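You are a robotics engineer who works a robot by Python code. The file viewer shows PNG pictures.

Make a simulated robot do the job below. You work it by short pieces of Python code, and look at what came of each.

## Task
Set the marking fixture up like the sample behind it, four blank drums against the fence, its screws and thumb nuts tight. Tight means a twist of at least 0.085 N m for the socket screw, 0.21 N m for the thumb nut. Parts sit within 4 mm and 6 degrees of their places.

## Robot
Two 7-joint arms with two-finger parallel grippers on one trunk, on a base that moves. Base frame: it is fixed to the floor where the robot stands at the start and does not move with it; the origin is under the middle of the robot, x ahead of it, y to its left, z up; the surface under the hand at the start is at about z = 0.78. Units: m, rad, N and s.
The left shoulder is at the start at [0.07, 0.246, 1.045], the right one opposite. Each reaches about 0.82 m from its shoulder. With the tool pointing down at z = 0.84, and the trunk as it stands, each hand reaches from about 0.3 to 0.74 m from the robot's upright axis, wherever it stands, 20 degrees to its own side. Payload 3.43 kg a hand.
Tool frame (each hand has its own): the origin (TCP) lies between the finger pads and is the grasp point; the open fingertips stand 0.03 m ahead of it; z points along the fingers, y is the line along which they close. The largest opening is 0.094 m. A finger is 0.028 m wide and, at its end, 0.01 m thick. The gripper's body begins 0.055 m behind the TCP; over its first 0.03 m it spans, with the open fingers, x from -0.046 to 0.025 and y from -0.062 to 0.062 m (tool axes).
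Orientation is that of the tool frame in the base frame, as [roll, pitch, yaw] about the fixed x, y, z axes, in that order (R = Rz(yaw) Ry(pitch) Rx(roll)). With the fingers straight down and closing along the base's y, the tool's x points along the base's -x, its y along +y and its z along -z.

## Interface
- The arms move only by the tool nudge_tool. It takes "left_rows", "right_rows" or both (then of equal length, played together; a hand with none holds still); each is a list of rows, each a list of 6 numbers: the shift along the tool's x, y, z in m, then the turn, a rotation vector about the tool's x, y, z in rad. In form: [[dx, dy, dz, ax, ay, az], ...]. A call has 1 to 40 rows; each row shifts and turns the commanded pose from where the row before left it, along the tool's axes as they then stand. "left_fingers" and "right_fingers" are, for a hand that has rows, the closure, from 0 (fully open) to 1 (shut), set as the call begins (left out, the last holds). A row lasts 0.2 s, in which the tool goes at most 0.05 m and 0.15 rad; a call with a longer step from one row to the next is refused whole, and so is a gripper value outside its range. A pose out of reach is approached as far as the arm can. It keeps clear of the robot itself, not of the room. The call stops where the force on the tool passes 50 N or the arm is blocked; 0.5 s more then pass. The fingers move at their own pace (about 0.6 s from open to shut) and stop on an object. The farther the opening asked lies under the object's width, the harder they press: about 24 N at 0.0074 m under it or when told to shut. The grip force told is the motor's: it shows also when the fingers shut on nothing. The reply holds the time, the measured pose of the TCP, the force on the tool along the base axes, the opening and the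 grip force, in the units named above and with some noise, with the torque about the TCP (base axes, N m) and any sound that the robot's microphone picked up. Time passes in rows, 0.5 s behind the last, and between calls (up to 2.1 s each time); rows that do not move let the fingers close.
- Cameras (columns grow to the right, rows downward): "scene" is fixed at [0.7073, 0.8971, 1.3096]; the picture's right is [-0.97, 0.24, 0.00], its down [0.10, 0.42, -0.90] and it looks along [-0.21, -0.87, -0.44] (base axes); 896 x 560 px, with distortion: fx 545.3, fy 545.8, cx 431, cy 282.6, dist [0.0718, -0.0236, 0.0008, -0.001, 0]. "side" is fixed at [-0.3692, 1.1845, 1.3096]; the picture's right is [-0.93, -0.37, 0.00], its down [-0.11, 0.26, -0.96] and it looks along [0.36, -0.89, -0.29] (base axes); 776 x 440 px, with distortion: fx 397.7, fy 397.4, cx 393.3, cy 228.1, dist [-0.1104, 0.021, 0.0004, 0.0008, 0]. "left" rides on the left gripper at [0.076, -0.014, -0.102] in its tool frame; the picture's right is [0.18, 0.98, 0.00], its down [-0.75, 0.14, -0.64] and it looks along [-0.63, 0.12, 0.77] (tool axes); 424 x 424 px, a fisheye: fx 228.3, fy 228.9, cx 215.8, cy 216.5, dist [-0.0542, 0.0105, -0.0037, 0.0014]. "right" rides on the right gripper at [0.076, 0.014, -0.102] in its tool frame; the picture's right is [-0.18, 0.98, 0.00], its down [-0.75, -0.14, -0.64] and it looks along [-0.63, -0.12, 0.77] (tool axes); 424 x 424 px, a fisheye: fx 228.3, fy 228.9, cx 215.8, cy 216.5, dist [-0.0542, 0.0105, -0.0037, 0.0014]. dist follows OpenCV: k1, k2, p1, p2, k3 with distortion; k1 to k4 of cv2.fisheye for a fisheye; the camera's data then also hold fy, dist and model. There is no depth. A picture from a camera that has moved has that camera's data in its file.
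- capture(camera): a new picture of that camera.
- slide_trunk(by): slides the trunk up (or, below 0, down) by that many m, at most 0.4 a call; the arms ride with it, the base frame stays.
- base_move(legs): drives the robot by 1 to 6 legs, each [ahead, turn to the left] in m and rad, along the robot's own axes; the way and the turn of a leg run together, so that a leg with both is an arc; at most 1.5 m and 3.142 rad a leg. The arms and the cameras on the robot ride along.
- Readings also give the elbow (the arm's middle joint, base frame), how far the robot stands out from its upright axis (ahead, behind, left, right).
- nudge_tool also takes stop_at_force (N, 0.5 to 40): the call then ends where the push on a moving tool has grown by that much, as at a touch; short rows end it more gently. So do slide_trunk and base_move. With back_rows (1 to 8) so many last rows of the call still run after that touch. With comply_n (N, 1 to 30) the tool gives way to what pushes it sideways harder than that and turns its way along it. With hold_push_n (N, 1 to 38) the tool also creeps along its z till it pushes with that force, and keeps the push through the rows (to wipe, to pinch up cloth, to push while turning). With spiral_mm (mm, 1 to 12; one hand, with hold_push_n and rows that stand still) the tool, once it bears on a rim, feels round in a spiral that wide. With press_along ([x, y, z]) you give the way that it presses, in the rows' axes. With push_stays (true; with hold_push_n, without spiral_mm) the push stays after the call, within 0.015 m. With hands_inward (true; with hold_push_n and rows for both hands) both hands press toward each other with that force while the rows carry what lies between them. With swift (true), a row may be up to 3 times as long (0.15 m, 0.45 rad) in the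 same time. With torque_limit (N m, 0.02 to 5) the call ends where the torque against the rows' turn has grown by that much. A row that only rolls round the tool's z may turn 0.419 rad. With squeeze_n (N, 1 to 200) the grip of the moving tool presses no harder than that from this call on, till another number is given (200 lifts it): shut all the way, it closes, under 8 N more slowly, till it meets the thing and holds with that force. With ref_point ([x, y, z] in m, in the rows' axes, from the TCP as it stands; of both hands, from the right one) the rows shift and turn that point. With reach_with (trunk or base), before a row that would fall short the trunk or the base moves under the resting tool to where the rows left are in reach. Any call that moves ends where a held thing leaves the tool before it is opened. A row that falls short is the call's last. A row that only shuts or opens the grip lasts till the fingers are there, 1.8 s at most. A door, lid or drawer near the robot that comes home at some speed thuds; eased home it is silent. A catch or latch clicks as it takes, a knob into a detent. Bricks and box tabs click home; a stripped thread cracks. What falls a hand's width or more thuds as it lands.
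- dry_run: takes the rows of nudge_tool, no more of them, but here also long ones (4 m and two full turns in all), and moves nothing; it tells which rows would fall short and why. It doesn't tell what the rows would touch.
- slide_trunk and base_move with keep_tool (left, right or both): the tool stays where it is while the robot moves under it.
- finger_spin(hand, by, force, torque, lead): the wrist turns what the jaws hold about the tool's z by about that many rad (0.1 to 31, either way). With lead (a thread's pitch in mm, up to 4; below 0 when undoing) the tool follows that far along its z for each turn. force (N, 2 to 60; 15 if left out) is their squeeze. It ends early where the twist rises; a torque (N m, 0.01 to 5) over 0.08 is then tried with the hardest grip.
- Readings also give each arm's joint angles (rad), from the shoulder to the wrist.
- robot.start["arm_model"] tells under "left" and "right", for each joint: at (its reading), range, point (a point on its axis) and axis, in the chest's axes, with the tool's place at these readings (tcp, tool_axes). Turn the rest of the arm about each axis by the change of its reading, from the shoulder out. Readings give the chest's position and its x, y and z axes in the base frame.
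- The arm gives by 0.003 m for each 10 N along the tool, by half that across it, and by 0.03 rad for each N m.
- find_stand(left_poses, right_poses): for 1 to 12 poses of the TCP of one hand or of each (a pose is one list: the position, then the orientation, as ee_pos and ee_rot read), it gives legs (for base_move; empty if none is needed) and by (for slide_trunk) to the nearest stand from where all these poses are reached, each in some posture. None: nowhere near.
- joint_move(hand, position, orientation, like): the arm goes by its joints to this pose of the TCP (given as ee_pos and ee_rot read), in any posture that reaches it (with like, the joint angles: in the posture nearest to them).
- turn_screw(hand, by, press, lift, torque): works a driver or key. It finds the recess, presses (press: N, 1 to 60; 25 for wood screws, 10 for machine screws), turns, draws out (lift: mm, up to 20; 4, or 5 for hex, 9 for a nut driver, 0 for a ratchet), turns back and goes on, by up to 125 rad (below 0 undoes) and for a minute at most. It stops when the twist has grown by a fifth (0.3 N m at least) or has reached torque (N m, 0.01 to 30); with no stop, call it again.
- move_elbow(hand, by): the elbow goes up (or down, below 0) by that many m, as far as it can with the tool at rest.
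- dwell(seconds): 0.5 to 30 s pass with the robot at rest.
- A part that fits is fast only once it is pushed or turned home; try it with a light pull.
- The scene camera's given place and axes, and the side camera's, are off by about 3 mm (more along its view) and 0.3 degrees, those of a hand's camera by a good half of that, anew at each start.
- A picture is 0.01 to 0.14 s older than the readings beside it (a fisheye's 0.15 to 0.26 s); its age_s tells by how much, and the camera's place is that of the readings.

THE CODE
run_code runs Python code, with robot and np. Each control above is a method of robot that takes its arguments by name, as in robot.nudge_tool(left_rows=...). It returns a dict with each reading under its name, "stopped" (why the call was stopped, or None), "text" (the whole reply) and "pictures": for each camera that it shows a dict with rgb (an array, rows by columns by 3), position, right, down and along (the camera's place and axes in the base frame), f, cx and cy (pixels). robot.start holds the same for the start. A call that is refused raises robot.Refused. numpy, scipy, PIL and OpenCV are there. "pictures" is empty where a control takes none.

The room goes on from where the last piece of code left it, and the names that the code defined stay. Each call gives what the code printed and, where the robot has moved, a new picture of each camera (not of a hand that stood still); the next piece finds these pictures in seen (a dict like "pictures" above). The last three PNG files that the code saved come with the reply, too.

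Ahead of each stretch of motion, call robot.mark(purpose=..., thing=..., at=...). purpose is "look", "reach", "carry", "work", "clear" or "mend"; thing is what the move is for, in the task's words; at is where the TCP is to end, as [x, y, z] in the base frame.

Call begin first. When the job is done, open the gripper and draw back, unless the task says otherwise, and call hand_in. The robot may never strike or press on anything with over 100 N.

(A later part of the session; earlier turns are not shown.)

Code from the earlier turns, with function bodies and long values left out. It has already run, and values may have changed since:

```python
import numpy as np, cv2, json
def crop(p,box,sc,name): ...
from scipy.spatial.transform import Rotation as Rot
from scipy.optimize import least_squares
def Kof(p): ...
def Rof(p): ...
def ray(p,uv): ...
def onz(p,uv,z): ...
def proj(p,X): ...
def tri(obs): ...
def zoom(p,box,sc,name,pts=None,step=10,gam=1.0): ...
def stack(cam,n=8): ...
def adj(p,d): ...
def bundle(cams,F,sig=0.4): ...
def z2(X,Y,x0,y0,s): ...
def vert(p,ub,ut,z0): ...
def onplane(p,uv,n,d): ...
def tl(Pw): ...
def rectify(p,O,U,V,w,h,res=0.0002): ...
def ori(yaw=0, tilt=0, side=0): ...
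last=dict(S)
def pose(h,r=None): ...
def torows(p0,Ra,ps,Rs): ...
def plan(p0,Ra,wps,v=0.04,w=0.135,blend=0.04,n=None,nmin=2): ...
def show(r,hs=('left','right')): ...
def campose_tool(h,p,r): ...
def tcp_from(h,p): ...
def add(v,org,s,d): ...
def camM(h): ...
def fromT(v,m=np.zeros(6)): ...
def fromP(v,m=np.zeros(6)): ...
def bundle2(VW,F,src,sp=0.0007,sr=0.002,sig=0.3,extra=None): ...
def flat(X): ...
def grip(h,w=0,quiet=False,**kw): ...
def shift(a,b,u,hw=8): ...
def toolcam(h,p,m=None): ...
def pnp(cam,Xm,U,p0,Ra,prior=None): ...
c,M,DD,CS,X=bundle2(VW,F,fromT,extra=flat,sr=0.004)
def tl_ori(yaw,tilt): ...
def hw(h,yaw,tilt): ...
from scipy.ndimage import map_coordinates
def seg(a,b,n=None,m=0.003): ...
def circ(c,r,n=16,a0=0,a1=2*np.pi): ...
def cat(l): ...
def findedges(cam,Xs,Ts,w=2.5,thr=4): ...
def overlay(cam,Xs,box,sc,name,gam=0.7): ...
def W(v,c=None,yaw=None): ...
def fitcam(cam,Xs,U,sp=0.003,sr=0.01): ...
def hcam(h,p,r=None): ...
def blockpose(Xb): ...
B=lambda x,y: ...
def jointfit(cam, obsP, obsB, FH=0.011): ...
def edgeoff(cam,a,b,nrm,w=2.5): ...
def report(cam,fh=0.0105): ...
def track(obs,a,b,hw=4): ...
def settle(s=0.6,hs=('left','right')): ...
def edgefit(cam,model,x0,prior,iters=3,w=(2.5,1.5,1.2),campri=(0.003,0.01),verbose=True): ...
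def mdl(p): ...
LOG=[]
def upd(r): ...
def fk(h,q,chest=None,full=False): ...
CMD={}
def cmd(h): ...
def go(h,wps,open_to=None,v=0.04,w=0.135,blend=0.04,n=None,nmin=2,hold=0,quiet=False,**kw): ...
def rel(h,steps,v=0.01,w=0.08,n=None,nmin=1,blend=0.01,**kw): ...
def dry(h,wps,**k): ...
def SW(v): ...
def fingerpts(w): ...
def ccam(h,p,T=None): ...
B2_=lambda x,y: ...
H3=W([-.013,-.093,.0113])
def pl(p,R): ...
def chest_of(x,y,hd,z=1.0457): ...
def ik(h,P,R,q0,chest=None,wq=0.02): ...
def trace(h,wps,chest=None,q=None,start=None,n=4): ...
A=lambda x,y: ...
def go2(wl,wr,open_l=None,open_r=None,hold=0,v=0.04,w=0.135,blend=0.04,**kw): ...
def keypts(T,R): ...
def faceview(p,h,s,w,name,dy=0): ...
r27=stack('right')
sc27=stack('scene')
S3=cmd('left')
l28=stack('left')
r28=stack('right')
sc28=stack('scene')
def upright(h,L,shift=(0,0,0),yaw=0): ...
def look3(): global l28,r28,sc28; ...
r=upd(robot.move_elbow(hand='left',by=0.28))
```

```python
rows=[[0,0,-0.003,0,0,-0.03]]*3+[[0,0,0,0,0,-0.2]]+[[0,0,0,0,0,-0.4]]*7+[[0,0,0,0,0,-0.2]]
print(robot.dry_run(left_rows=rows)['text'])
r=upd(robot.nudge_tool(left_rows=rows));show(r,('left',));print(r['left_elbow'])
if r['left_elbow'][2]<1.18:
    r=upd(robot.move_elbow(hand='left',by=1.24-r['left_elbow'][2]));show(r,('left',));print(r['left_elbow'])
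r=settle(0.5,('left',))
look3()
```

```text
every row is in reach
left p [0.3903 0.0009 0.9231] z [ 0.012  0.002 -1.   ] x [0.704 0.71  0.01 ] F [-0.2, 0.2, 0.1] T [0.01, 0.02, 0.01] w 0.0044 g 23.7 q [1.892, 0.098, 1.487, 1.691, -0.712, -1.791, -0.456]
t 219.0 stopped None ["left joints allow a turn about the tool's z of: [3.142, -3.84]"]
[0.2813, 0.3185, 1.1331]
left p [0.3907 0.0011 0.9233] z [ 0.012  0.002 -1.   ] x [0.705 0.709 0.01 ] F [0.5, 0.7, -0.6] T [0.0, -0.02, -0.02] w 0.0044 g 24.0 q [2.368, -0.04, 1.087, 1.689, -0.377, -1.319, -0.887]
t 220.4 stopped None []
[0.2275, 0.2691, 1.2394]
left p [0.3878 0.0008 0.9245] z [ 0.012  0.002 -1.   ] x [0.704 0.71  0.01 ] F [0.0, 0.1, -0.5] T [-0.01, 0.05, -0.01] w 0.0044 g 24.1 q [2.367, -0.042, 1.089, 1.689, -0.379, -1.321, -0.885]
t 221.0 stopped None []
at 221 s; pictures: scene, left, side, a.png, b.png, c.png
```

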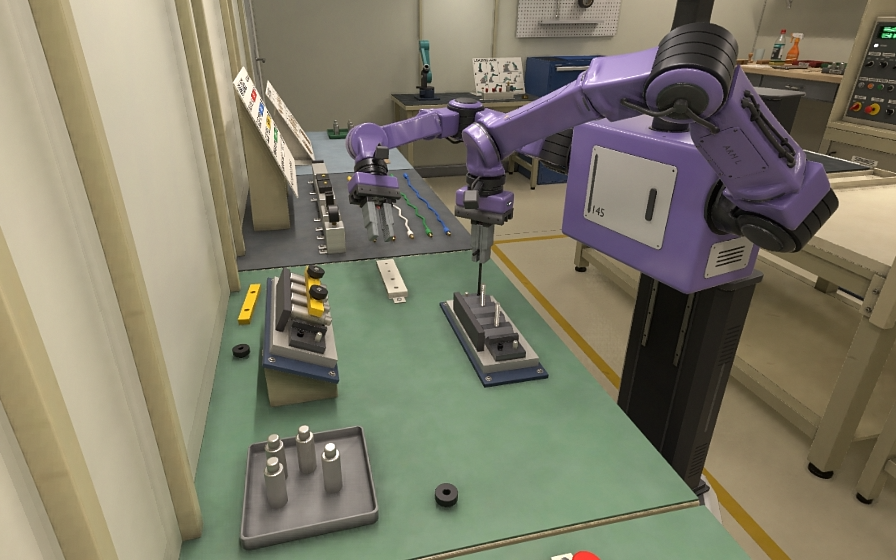

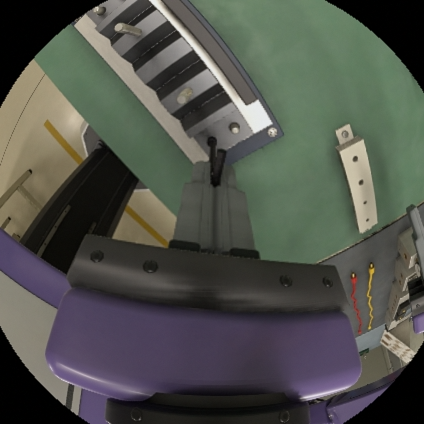

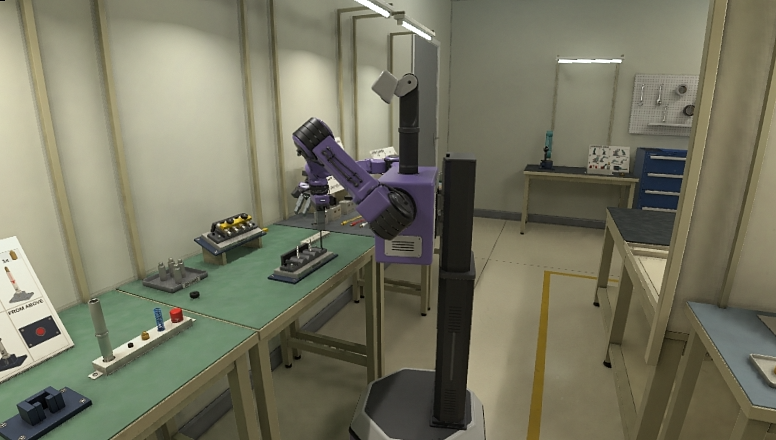

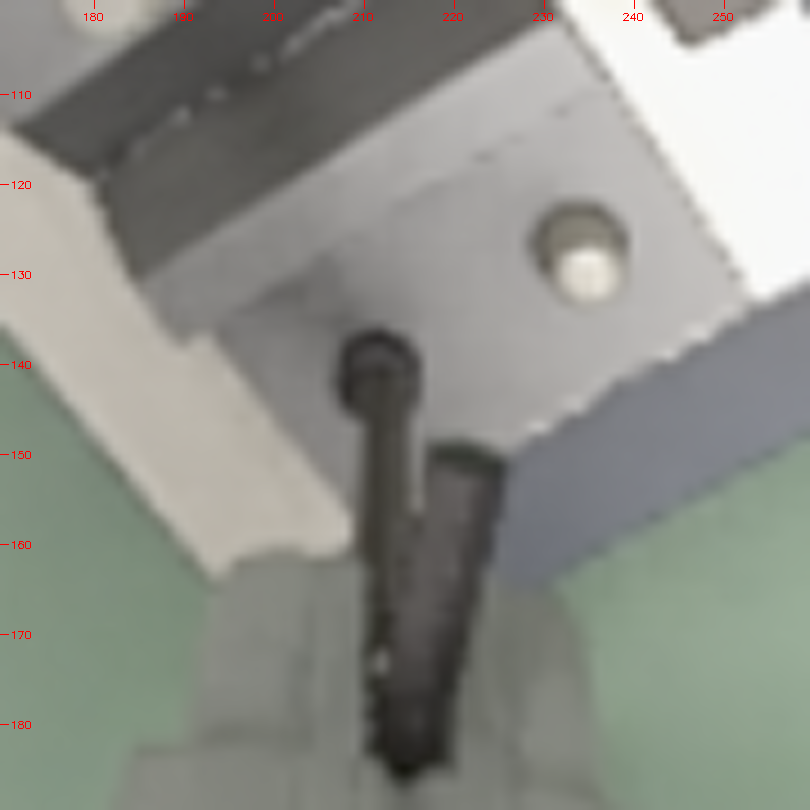

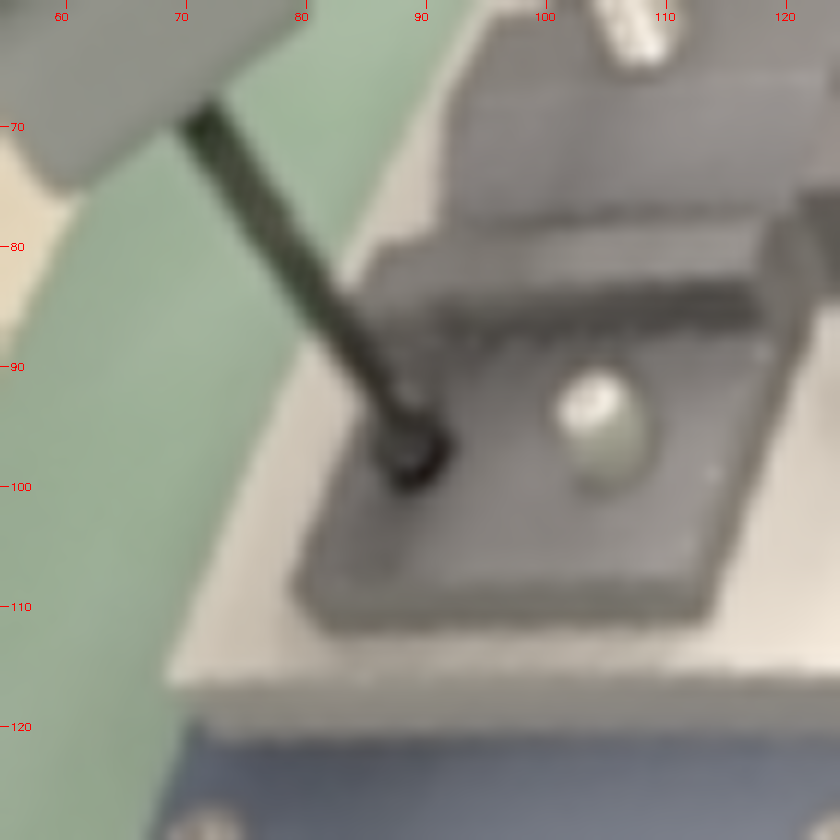

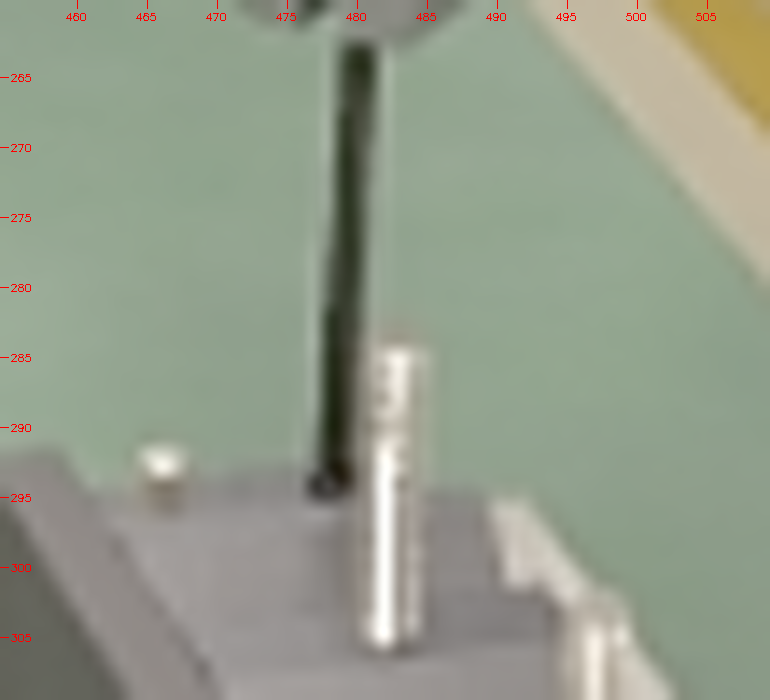

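```python
def rollrows(a,mx=0.4):
    n=int(np.ceil(abs(a)/mx))+1;w=np.ones(n);w[0]=w[-1]=0.5
    return [[0,0,0,0,0,float(a*k/w.sum())] for k in w]
def reset_key(shift,q7=1.7,L=0.1005):
    p,R=pose('left');z=R.apply([0,0,1]);ax=np.cross(z,[0,0,-1]);R2=Rot.from_rotvec(ax)*R
    rows=torows(p,R,[p+z*L+np.array([0,0,L])+shift],[R2])
    a=-(q7-last['left_joint angles'][6])
    if abs(a)>0.3: rows+=rollrows(a)
    CMD.pop('left',None);return upd(robot.nudge_tool(left_rows=rows))
robot.mark(purpose='work',thing='socket screw',at=[0.390,0.001,0.915])
r=reset_key((-0.0006,0.0005,0.003));show(r,('left',))
r=upd(robot.turn_screw(hand='left',by=60,press=6,lift=5,torque=0.15));show(r,('left',))
look3()
```

```text
left p [0.3904 0.0017 0.9276] z [-0.001 -0.004 -1.   ] x [-0.973 -0.231  0.002] F [0.5, -0.7, 0.1] T [0.04, 0.02, -0.02] w 0.0044 g 23.8 q [2.616, -0.194, 0.892, 1.682, -0.021, -1.176, 1.386]
t 223.3 stopped None ["left joints allow a turn about the tool's z of: [5.76, -0.524]"]
left p [0.3857 0.0004 0.9157] z [ 0.026  0.004 -1.   ] x [-0.802 -0.597 -0.023] F [1.7, 0.8, 2.9] T [0.01, -0.19, 0.03] w 0.0044 g 24.2 q [1.227, -0.024, 2.03, 1.717, -0.635, -2.843, -3.028]
t 270.8 stopped the arm has no room here ['turned: 0.0', 'stopped: the arm has no room here']
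at 271 s; pictures: scene, left, side, a.png, b.png, c.png
```

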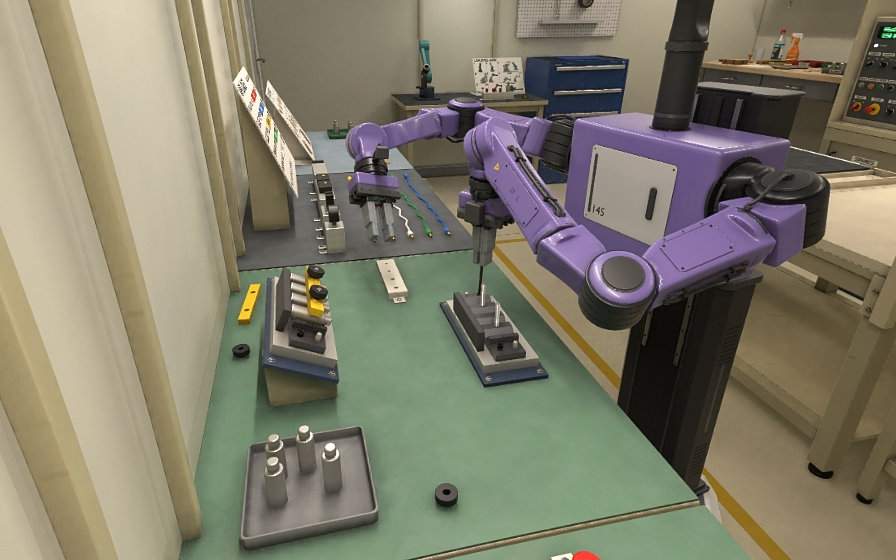

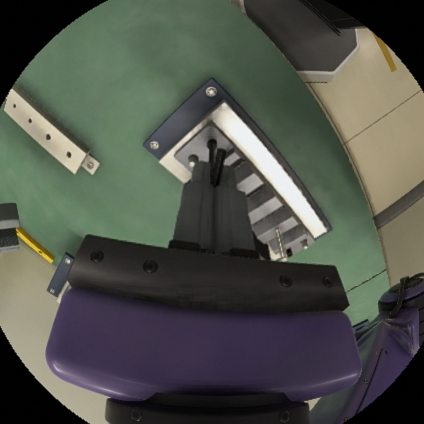

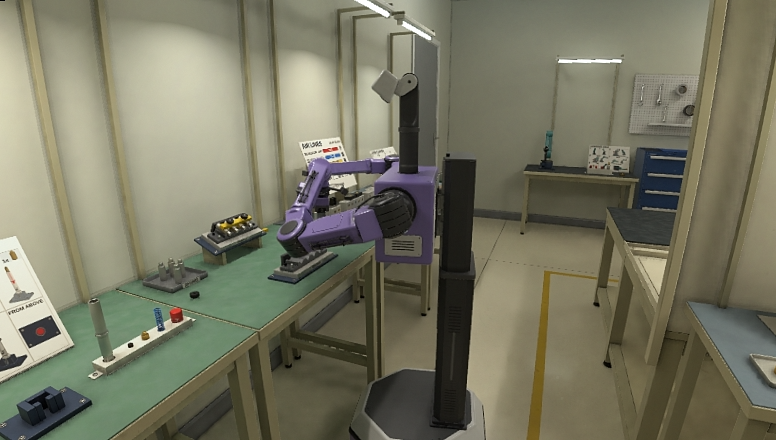

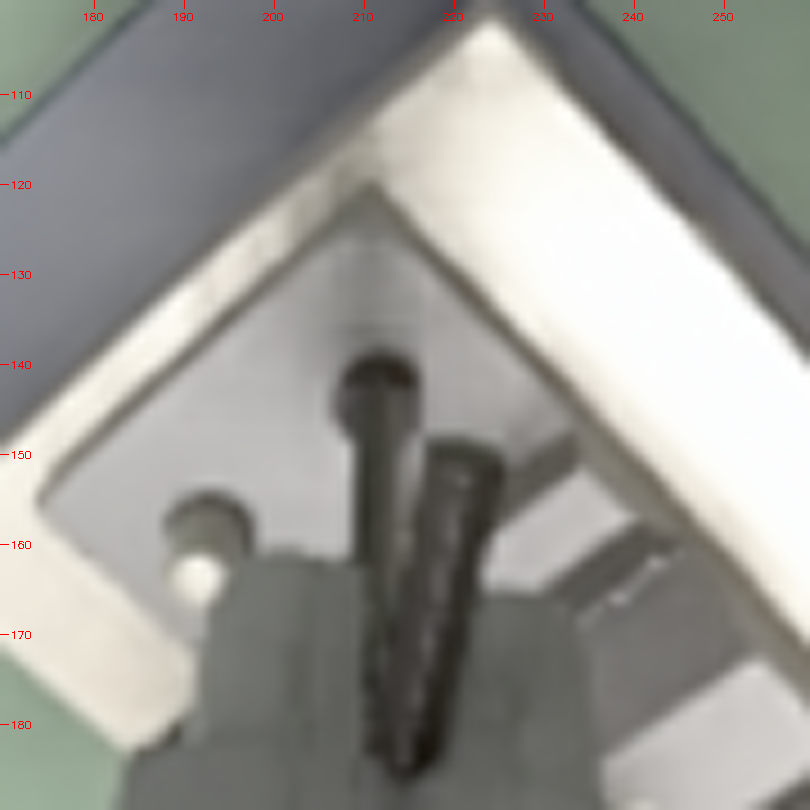

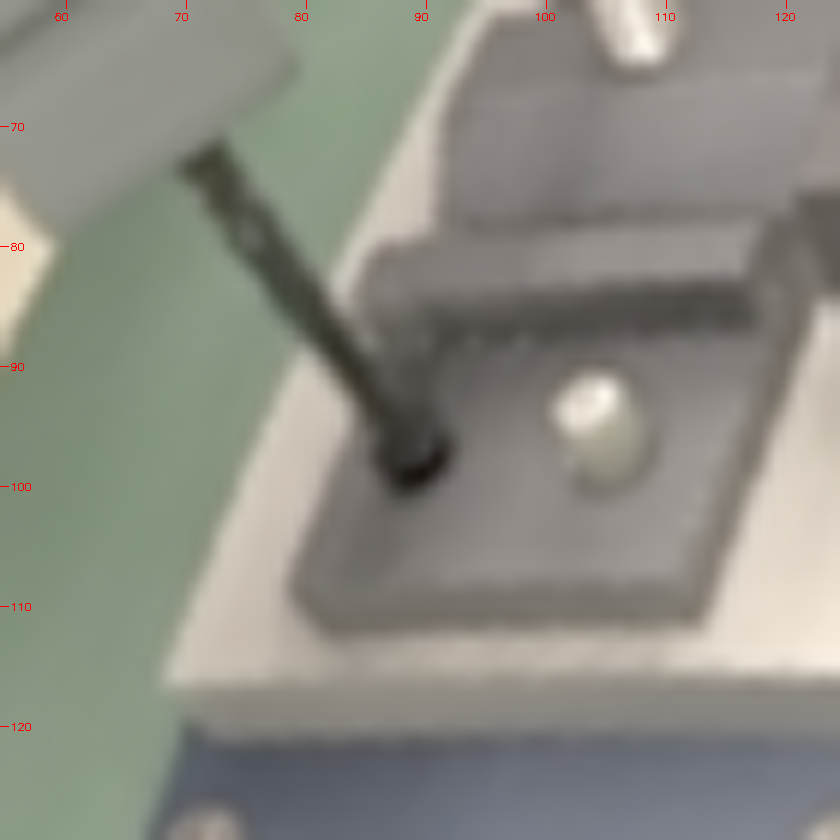

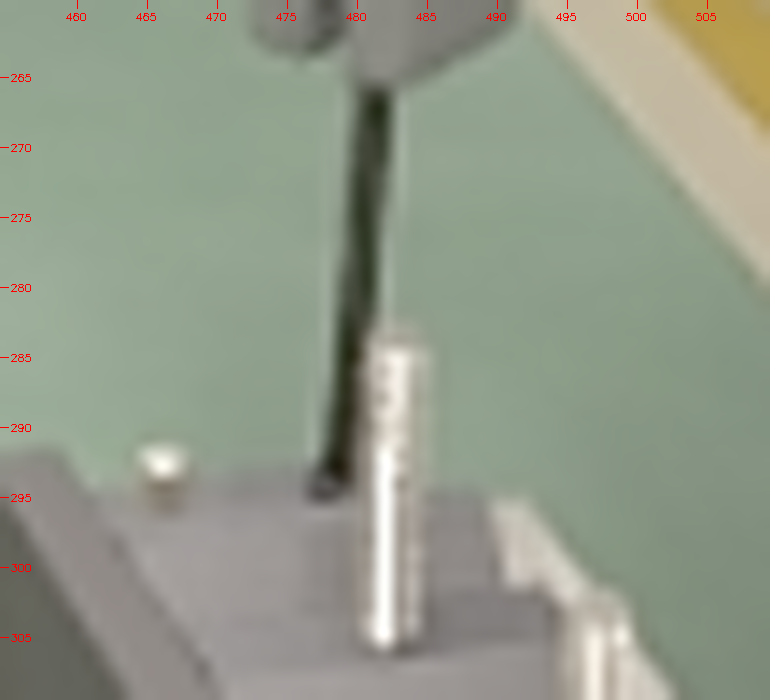

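```python
def keyline(cam,P0_,zs,w=5):
    # centre line of a dark upright rod near the vertical through P0_
    out=[]
    im=cam['rgb'].astype(np.float32).mean(2)
    for z in zs:
        u=proj(cam,[P0_[0],P0_[1],z]);t=proj(cam,[P0_[0],P0_[1],z+0.001])-u;t/=np.linalg.norm(t);n=np.array([-t[1],t[0]])
        s=np.arange(-w,w+.01,0.05);v=map_coordinates(im,[u[1]+s*n[1],u[0]+s*n[0]],order=3);i=v.argmin()
        L=v[max(0,i-70):i+1];R_=v[i:i+71];a=(v[i]+L[:15].mean())/2;b=(v[i]+R_[-15:].mean())/2
        il=i-np.argmax(L[::-1]>a);ir=i+np.argmax(R_>b);out.append(u+n*(s[il]+s[ir])/2)
    return np.array(out)
def keyaxis(P0_,z0,z1,cs):
    zs=np.linspace(z0,z1,16);U=[keyline(c,P0_,zs) for c in cs]
    def f(x):
        r=[]
        for c,u in zip(cs,U):
            Pw=np.c_[x[0]+x[2]*(zs-0.822),x[1]+x[3]*(zs-0.822),zs];a=proj(c,Pw);t=np.gradient(a,axis=0);t/=np.linalg.norm(t,axis=1)[:,None]
            r+=list((a-u)[:,0]*t[:,1]-(a-u)[:,1]*t[:,0])
        return np.r_[r,x[2:]*0.5]
    s=least_squares(f,[P0_[0],P0_[1],0,0],loss='soft_l1',f_scale=0.15,x_scale=0.002);return s.x,np.median(abs(s.fun)),U
RP=cmd('right')
def statcams():
    q=dict(CS['sc']);q['rgb']=stack('scene',6)['rgb'];return [q,ccam('right',stack('right',6),RP)]
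cs=statcams();ref3,e,U=keyaxis(H3,0.835,0.872,cs);print(ref3,e)
q=dict(CS['sc']);q['rgb']=sc27['rgb'];print('first hover',keyaxis(H3,0.842,0.885,[q,ccam('right',r27,RP)])[:2])
zoom(cs[1],(55,60,125,130),12,'b.png',pts=U[1],gam=0.6);zoom(cs[0],(455,260,510,310),14,'c.png',pts=U[0],gam=0.6,step=5)
for L in LOG[-9:]:
    P,R_=fk('left',L['left_joint angles'],(np.array([0.0,-0.0008,1.045]),Rot.from_euler('z',0.2303)));print(L['time'],P,P+R_.apply([0,0,.1005]),L['left_ft_force'])
```

```text
[ 0.3897 -0.0008 -0.0333  0.0137] 0.045564640795224196
first hover (array([ 0.3897, -0.0025,  0.0061, -0.0042]), np.float64(0.043001389376510955))
170.4 [ 0.39   -0.0002  0.9255] [0.3908 0.0002 0.825 ] [0.5, 0.1, -1.2]
171.1 [0.3909 0.0011 0.9297] [0.3906 0.001  0.8292] [-0.2, -0.5, -1.0]
215.6 [ 0.3883 -0.0004  0.9219] [ 0.3901 -0.0001  0.8214] [3.0, -0.4, 4.0]
216.1 [ 0.3881 -0.0004  0.9219] [ 0.3899 -0.0002  0.8214] [2.0, 0.3, 5.5]
219.0 [ 0.3892 -0.0008  0.9249] [ 0.3903 -0.0006  0.8244] [-0.2, 0.2, 0.1]
220.4 [ 0.39   -0.0004  0.9269] [ 0.3911 -0.0004  0.8264] [0.5, 0.7, -0.6]
221.0 [ 0.3894 -0.001   0.9265] [ 0.3906 -0.0007  0.826 ] [0.0, 0.1, -0.5]
223.3 [0.3895 0.0002 0.9318] [ 0.3895 -0.0001  0.8313] [0.5, -0.7, 0.1]
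270.8 [ 0.3863 -0.0006  0.919 ] [ 0.389  -0.0003  0.8185] [1.7, 0.8, 2.9]
at 271 s; pictures: b.png, c.png
```

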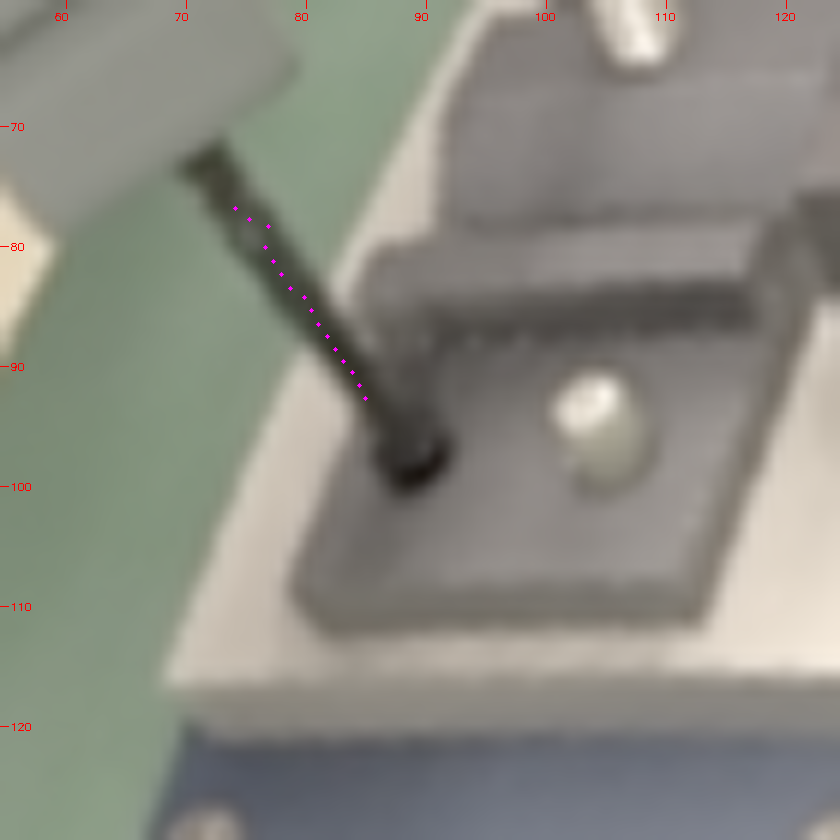

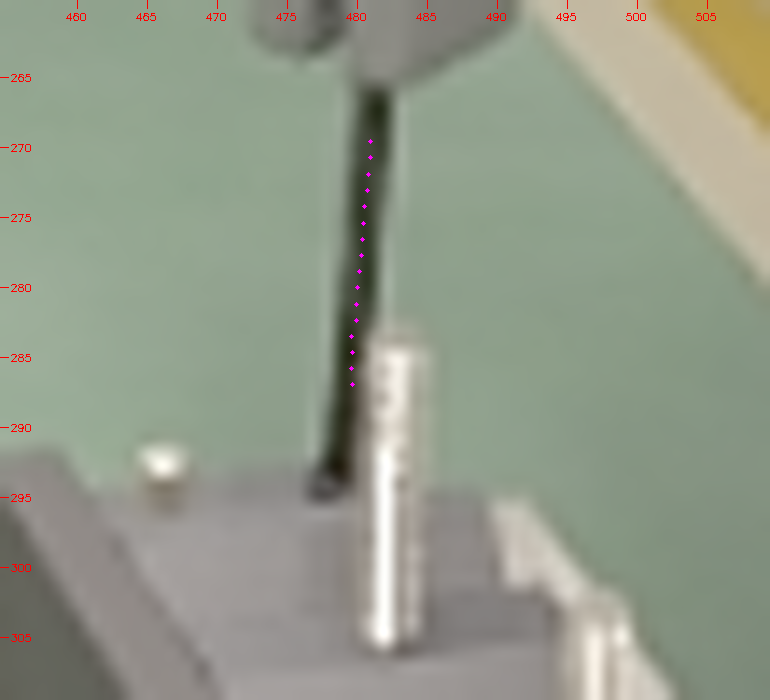

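```python
LK=0.1005
def fktip():
    P,R_=fk('left',last['left_joint angles'],(np.array([0.0,-0.0008,1.045]),Rot.from_euler('z',0.2303)));return P+R_.apply([0,0,LK]),R_
rows=[[0,0,-0.003,0,0,-0.015]]*3+rollrows(-5.236)
p,R=pose('left');Rend=R*Rot.from_rotvec([0,0,-5.281]);z=np.array([0.02,0.003,-1.0]);z/=np.linalg.norm(z)
ax=np.cross(z,[0,0,-1]);rows+=torows(p,Rend,[p+z*LK+[0,0,LK]],[Rot.from_rotvec(ax)*Rend])+[[0.]*6]*2
print(robot.dry_run(left_rows=rows)['text'])
r=upd(robot.nudge_tool(left_rows=rows));show(r,('left',));print(r['left_elbow'],fktip()[0])
cs=statcams();print(keyaxis(H3,0.838,0.88,cs)[:2],ref3)
look3()
```

```text
every row is in reach
left p [ 0.3895 -0.0013  0.9239] z [-0.002  0.    -1.   ] x [-0.935  0.356  0.002] F [-1.1, 0.0, -0.5] T [-0.02, 0.02, 0.02] w 0.0044 g 24.0 q [2.307, -0.016, 1.134, 1.681, -0.421, -1.379, 1.159]
t 275.2 stopped None ["left joints allow a turn about the tool's z of: [5.236, -1.92]"]
[0.2351, 0.273, 1.2297] [ 0.3889 -0.0008  0.8259]
(array([ 0.39  , -0.0014, -0.0056,  0.0121]), np.float64(0.042150448543037844)) [ 0.3897 -0.0008 -0.0333  0.0137]
at 275 s; pictures: scene, left, side, a.png, b.png, c.png
```

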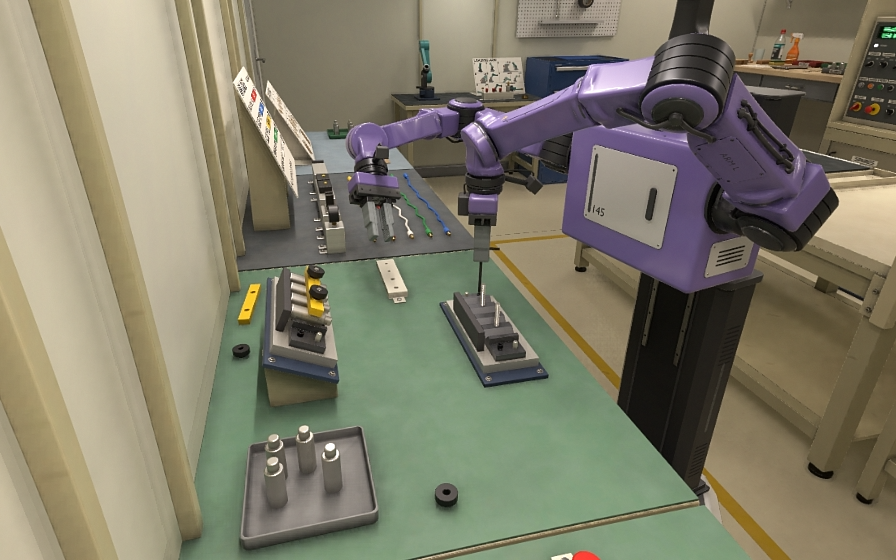

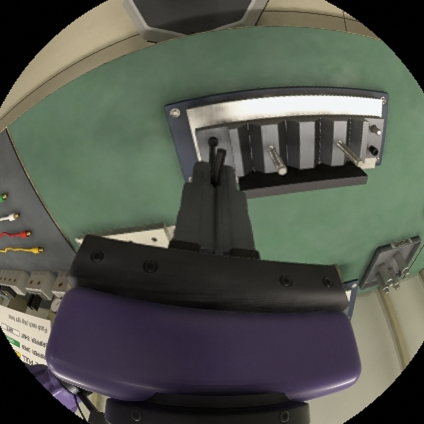

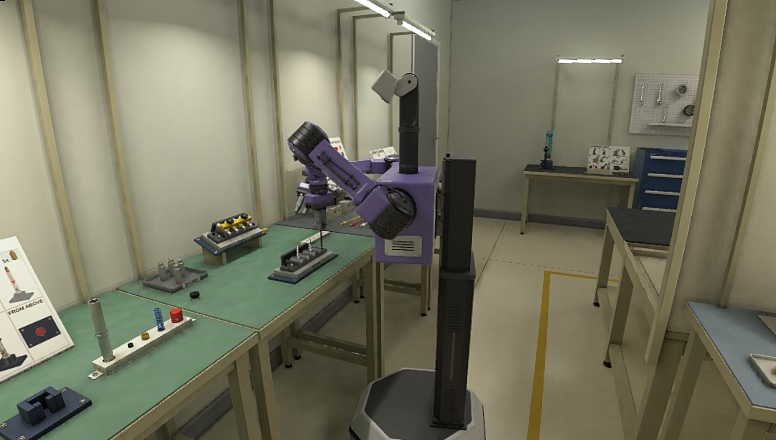

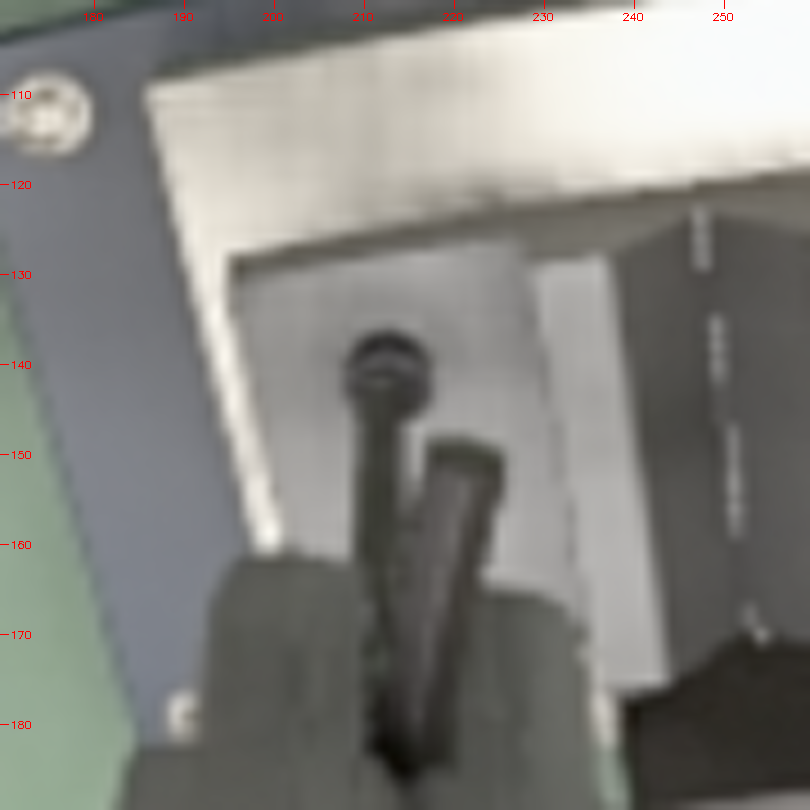

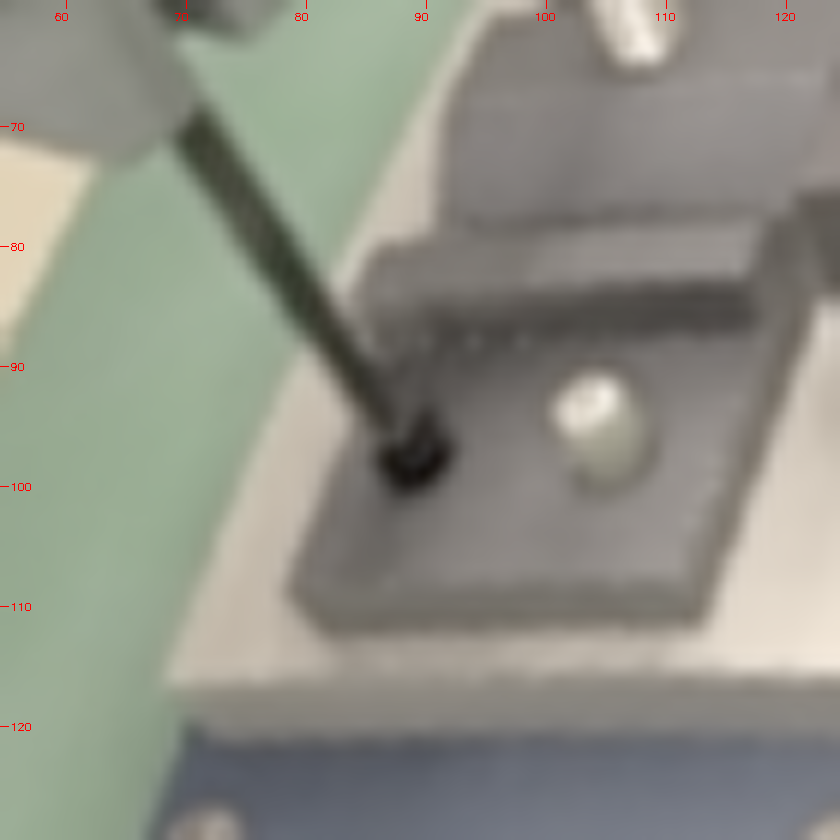

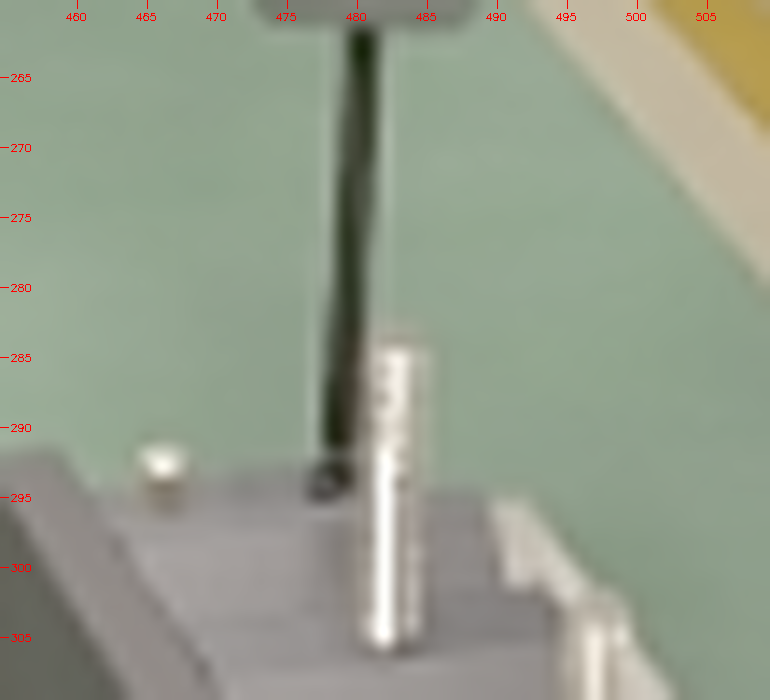

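```python
def wrow(h,d,roll=0):
    R=pose(h)[1];return [float(v) for v in np.r_[R.inv().apply(d),0,0,roll]]
rows=[wrow('left',[0,0.0006,0])]+rollrows(-1.047)
r=upd(robot.nudge_tool(left_rows=rows))
r=upd(robot.nudge_tool(left_rows=[[0,0,0.0012,0,0,0]]*9,stop_at_force=4));show(r,('left',));print(fktip()[0])
cs=statcams();print(keyaxis(H3,0.836,0.872,cs)[:2],ref3)
look3()
```

```text
left p [0.3891 0.0003 0.9179] z [-0.002  0.002 -1.   ] x [-0.776 -0.631  0.   ] F [1.4, -0.3, 0.5] T [-0.02, -0.05, 0.02] w 0.0044 g 23.8 q [2.52, -0.152, 0.944, 1.688, -0.164, -1.189, 1.941]
t 279.1 stopped stopped in row 9 (left hand): the force on the tool changed by as much as was asked; the commanded pose now lies on the row's line, as far along as the tool got ["left joints allow a turn about the tool's z of: [6.283, -0.698]", "stopped in row 9 (left hand): the force on the tool changed by as much as was asked; the commanded pose now lies on the row's line, as far along as the tool got"]
[ 0.3885 -0.0001  0.8182]
(array([ 0.3898, -0.0006, -0.0017,  0.0109]), np.float64(0.02280264700365485)) [ 0.3897 -0.0008 -0.0333  0.0137]
at 279 s; pictures: scene, left, side, a.png, b.png, c.png
```

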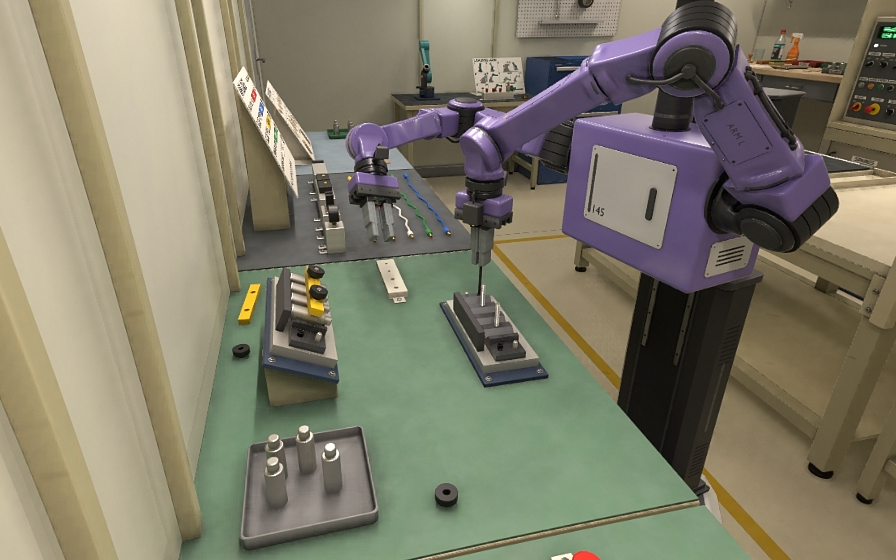

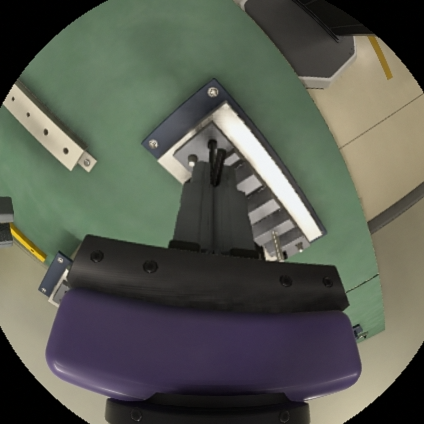

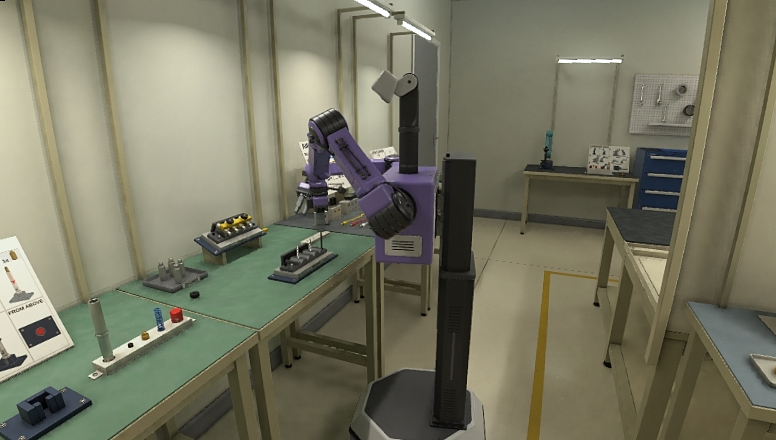

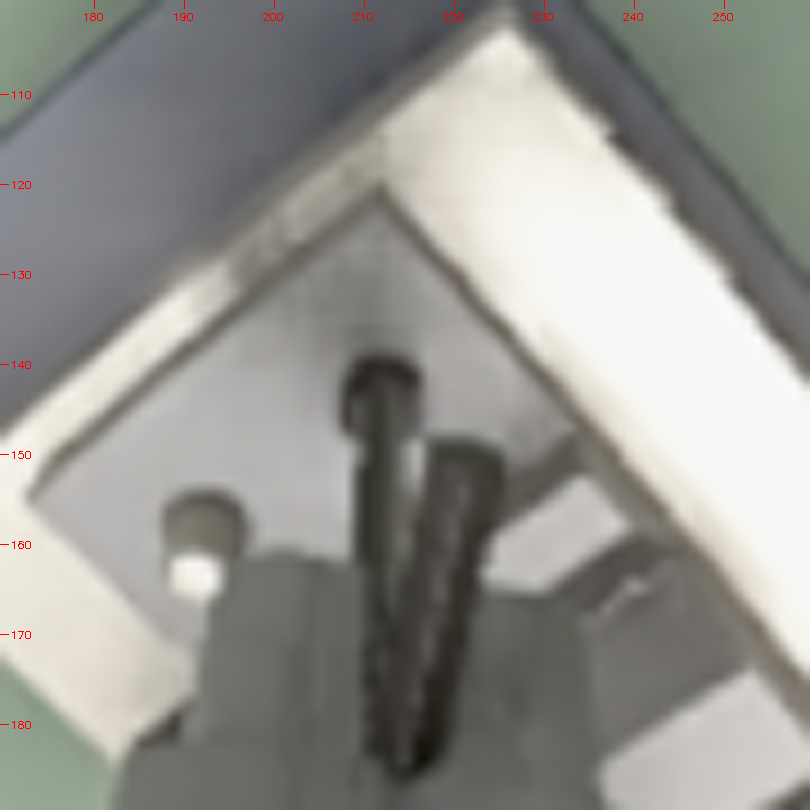

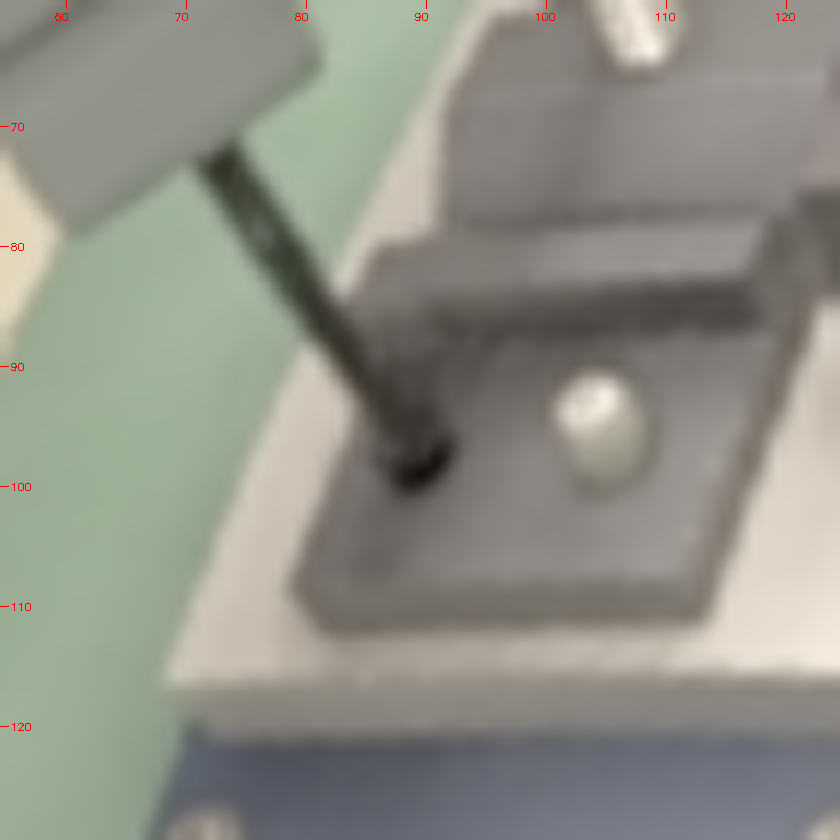

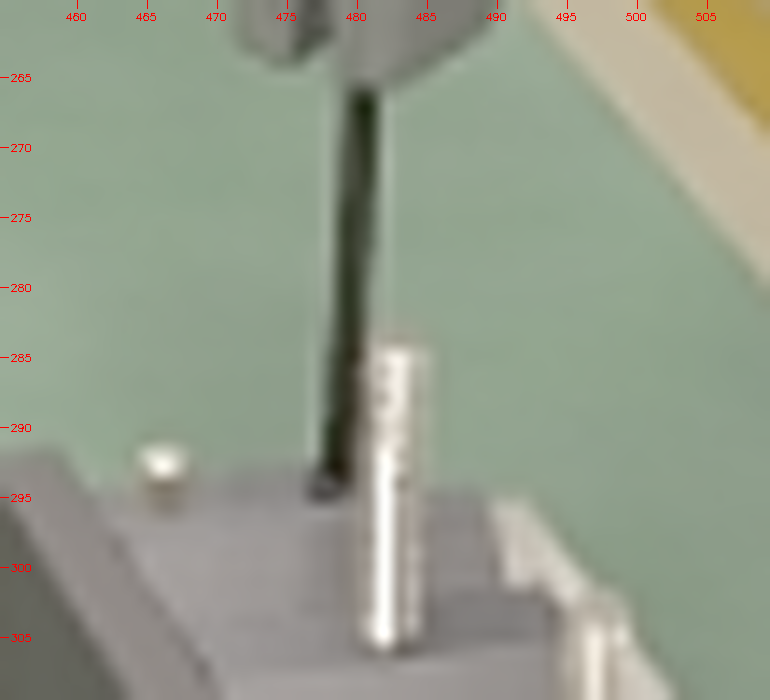

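```python
def stroke(a=4.189,step=0.14,tl=0.09,pitch=0.0008,extra=0.0005):
    n=int(np.ceil(a/step));rows=[[0,0,pitch*a/n/(2*np.pi)+(extra if i==0 else 0),0,0,a/n] for i in range(n)]
    q0=pose('left')[1];r=upd(robot.nudge_tool(left_rows=rows,torque_limit=tl));show(r,('left',));print('tip',fktip()[0]);return r
r=stroke()
look3()
```

```text
left p [0.3896 0.0008 0.9168] z [ 0.003 -0.003 -1.   ] x [ 0.991 -0.137  0.003] F [0.4, 0.5, 0.4] T [-0.02, 0.02, 0.0] w 0.0044 g 23.9 q [1.695, 0.105, 1.641, 1.693, -0.777, -2.004, -1.246]
t 285.7 stopped stopped in row 29 (left hand): the torque grew by the amount asked; the commanded pose is now the measured one ["left joints allow a turn about the tool's z of: [2.269, -4.712]", 'stopped in row 29 (left hand): the torque grew by the amount asked; the commanded pose is now the measured one']
tip [0.3901 0.0005 0.819 ]
at 286 s; pictures: scene, left, side, a.png, b.png, c.png
```

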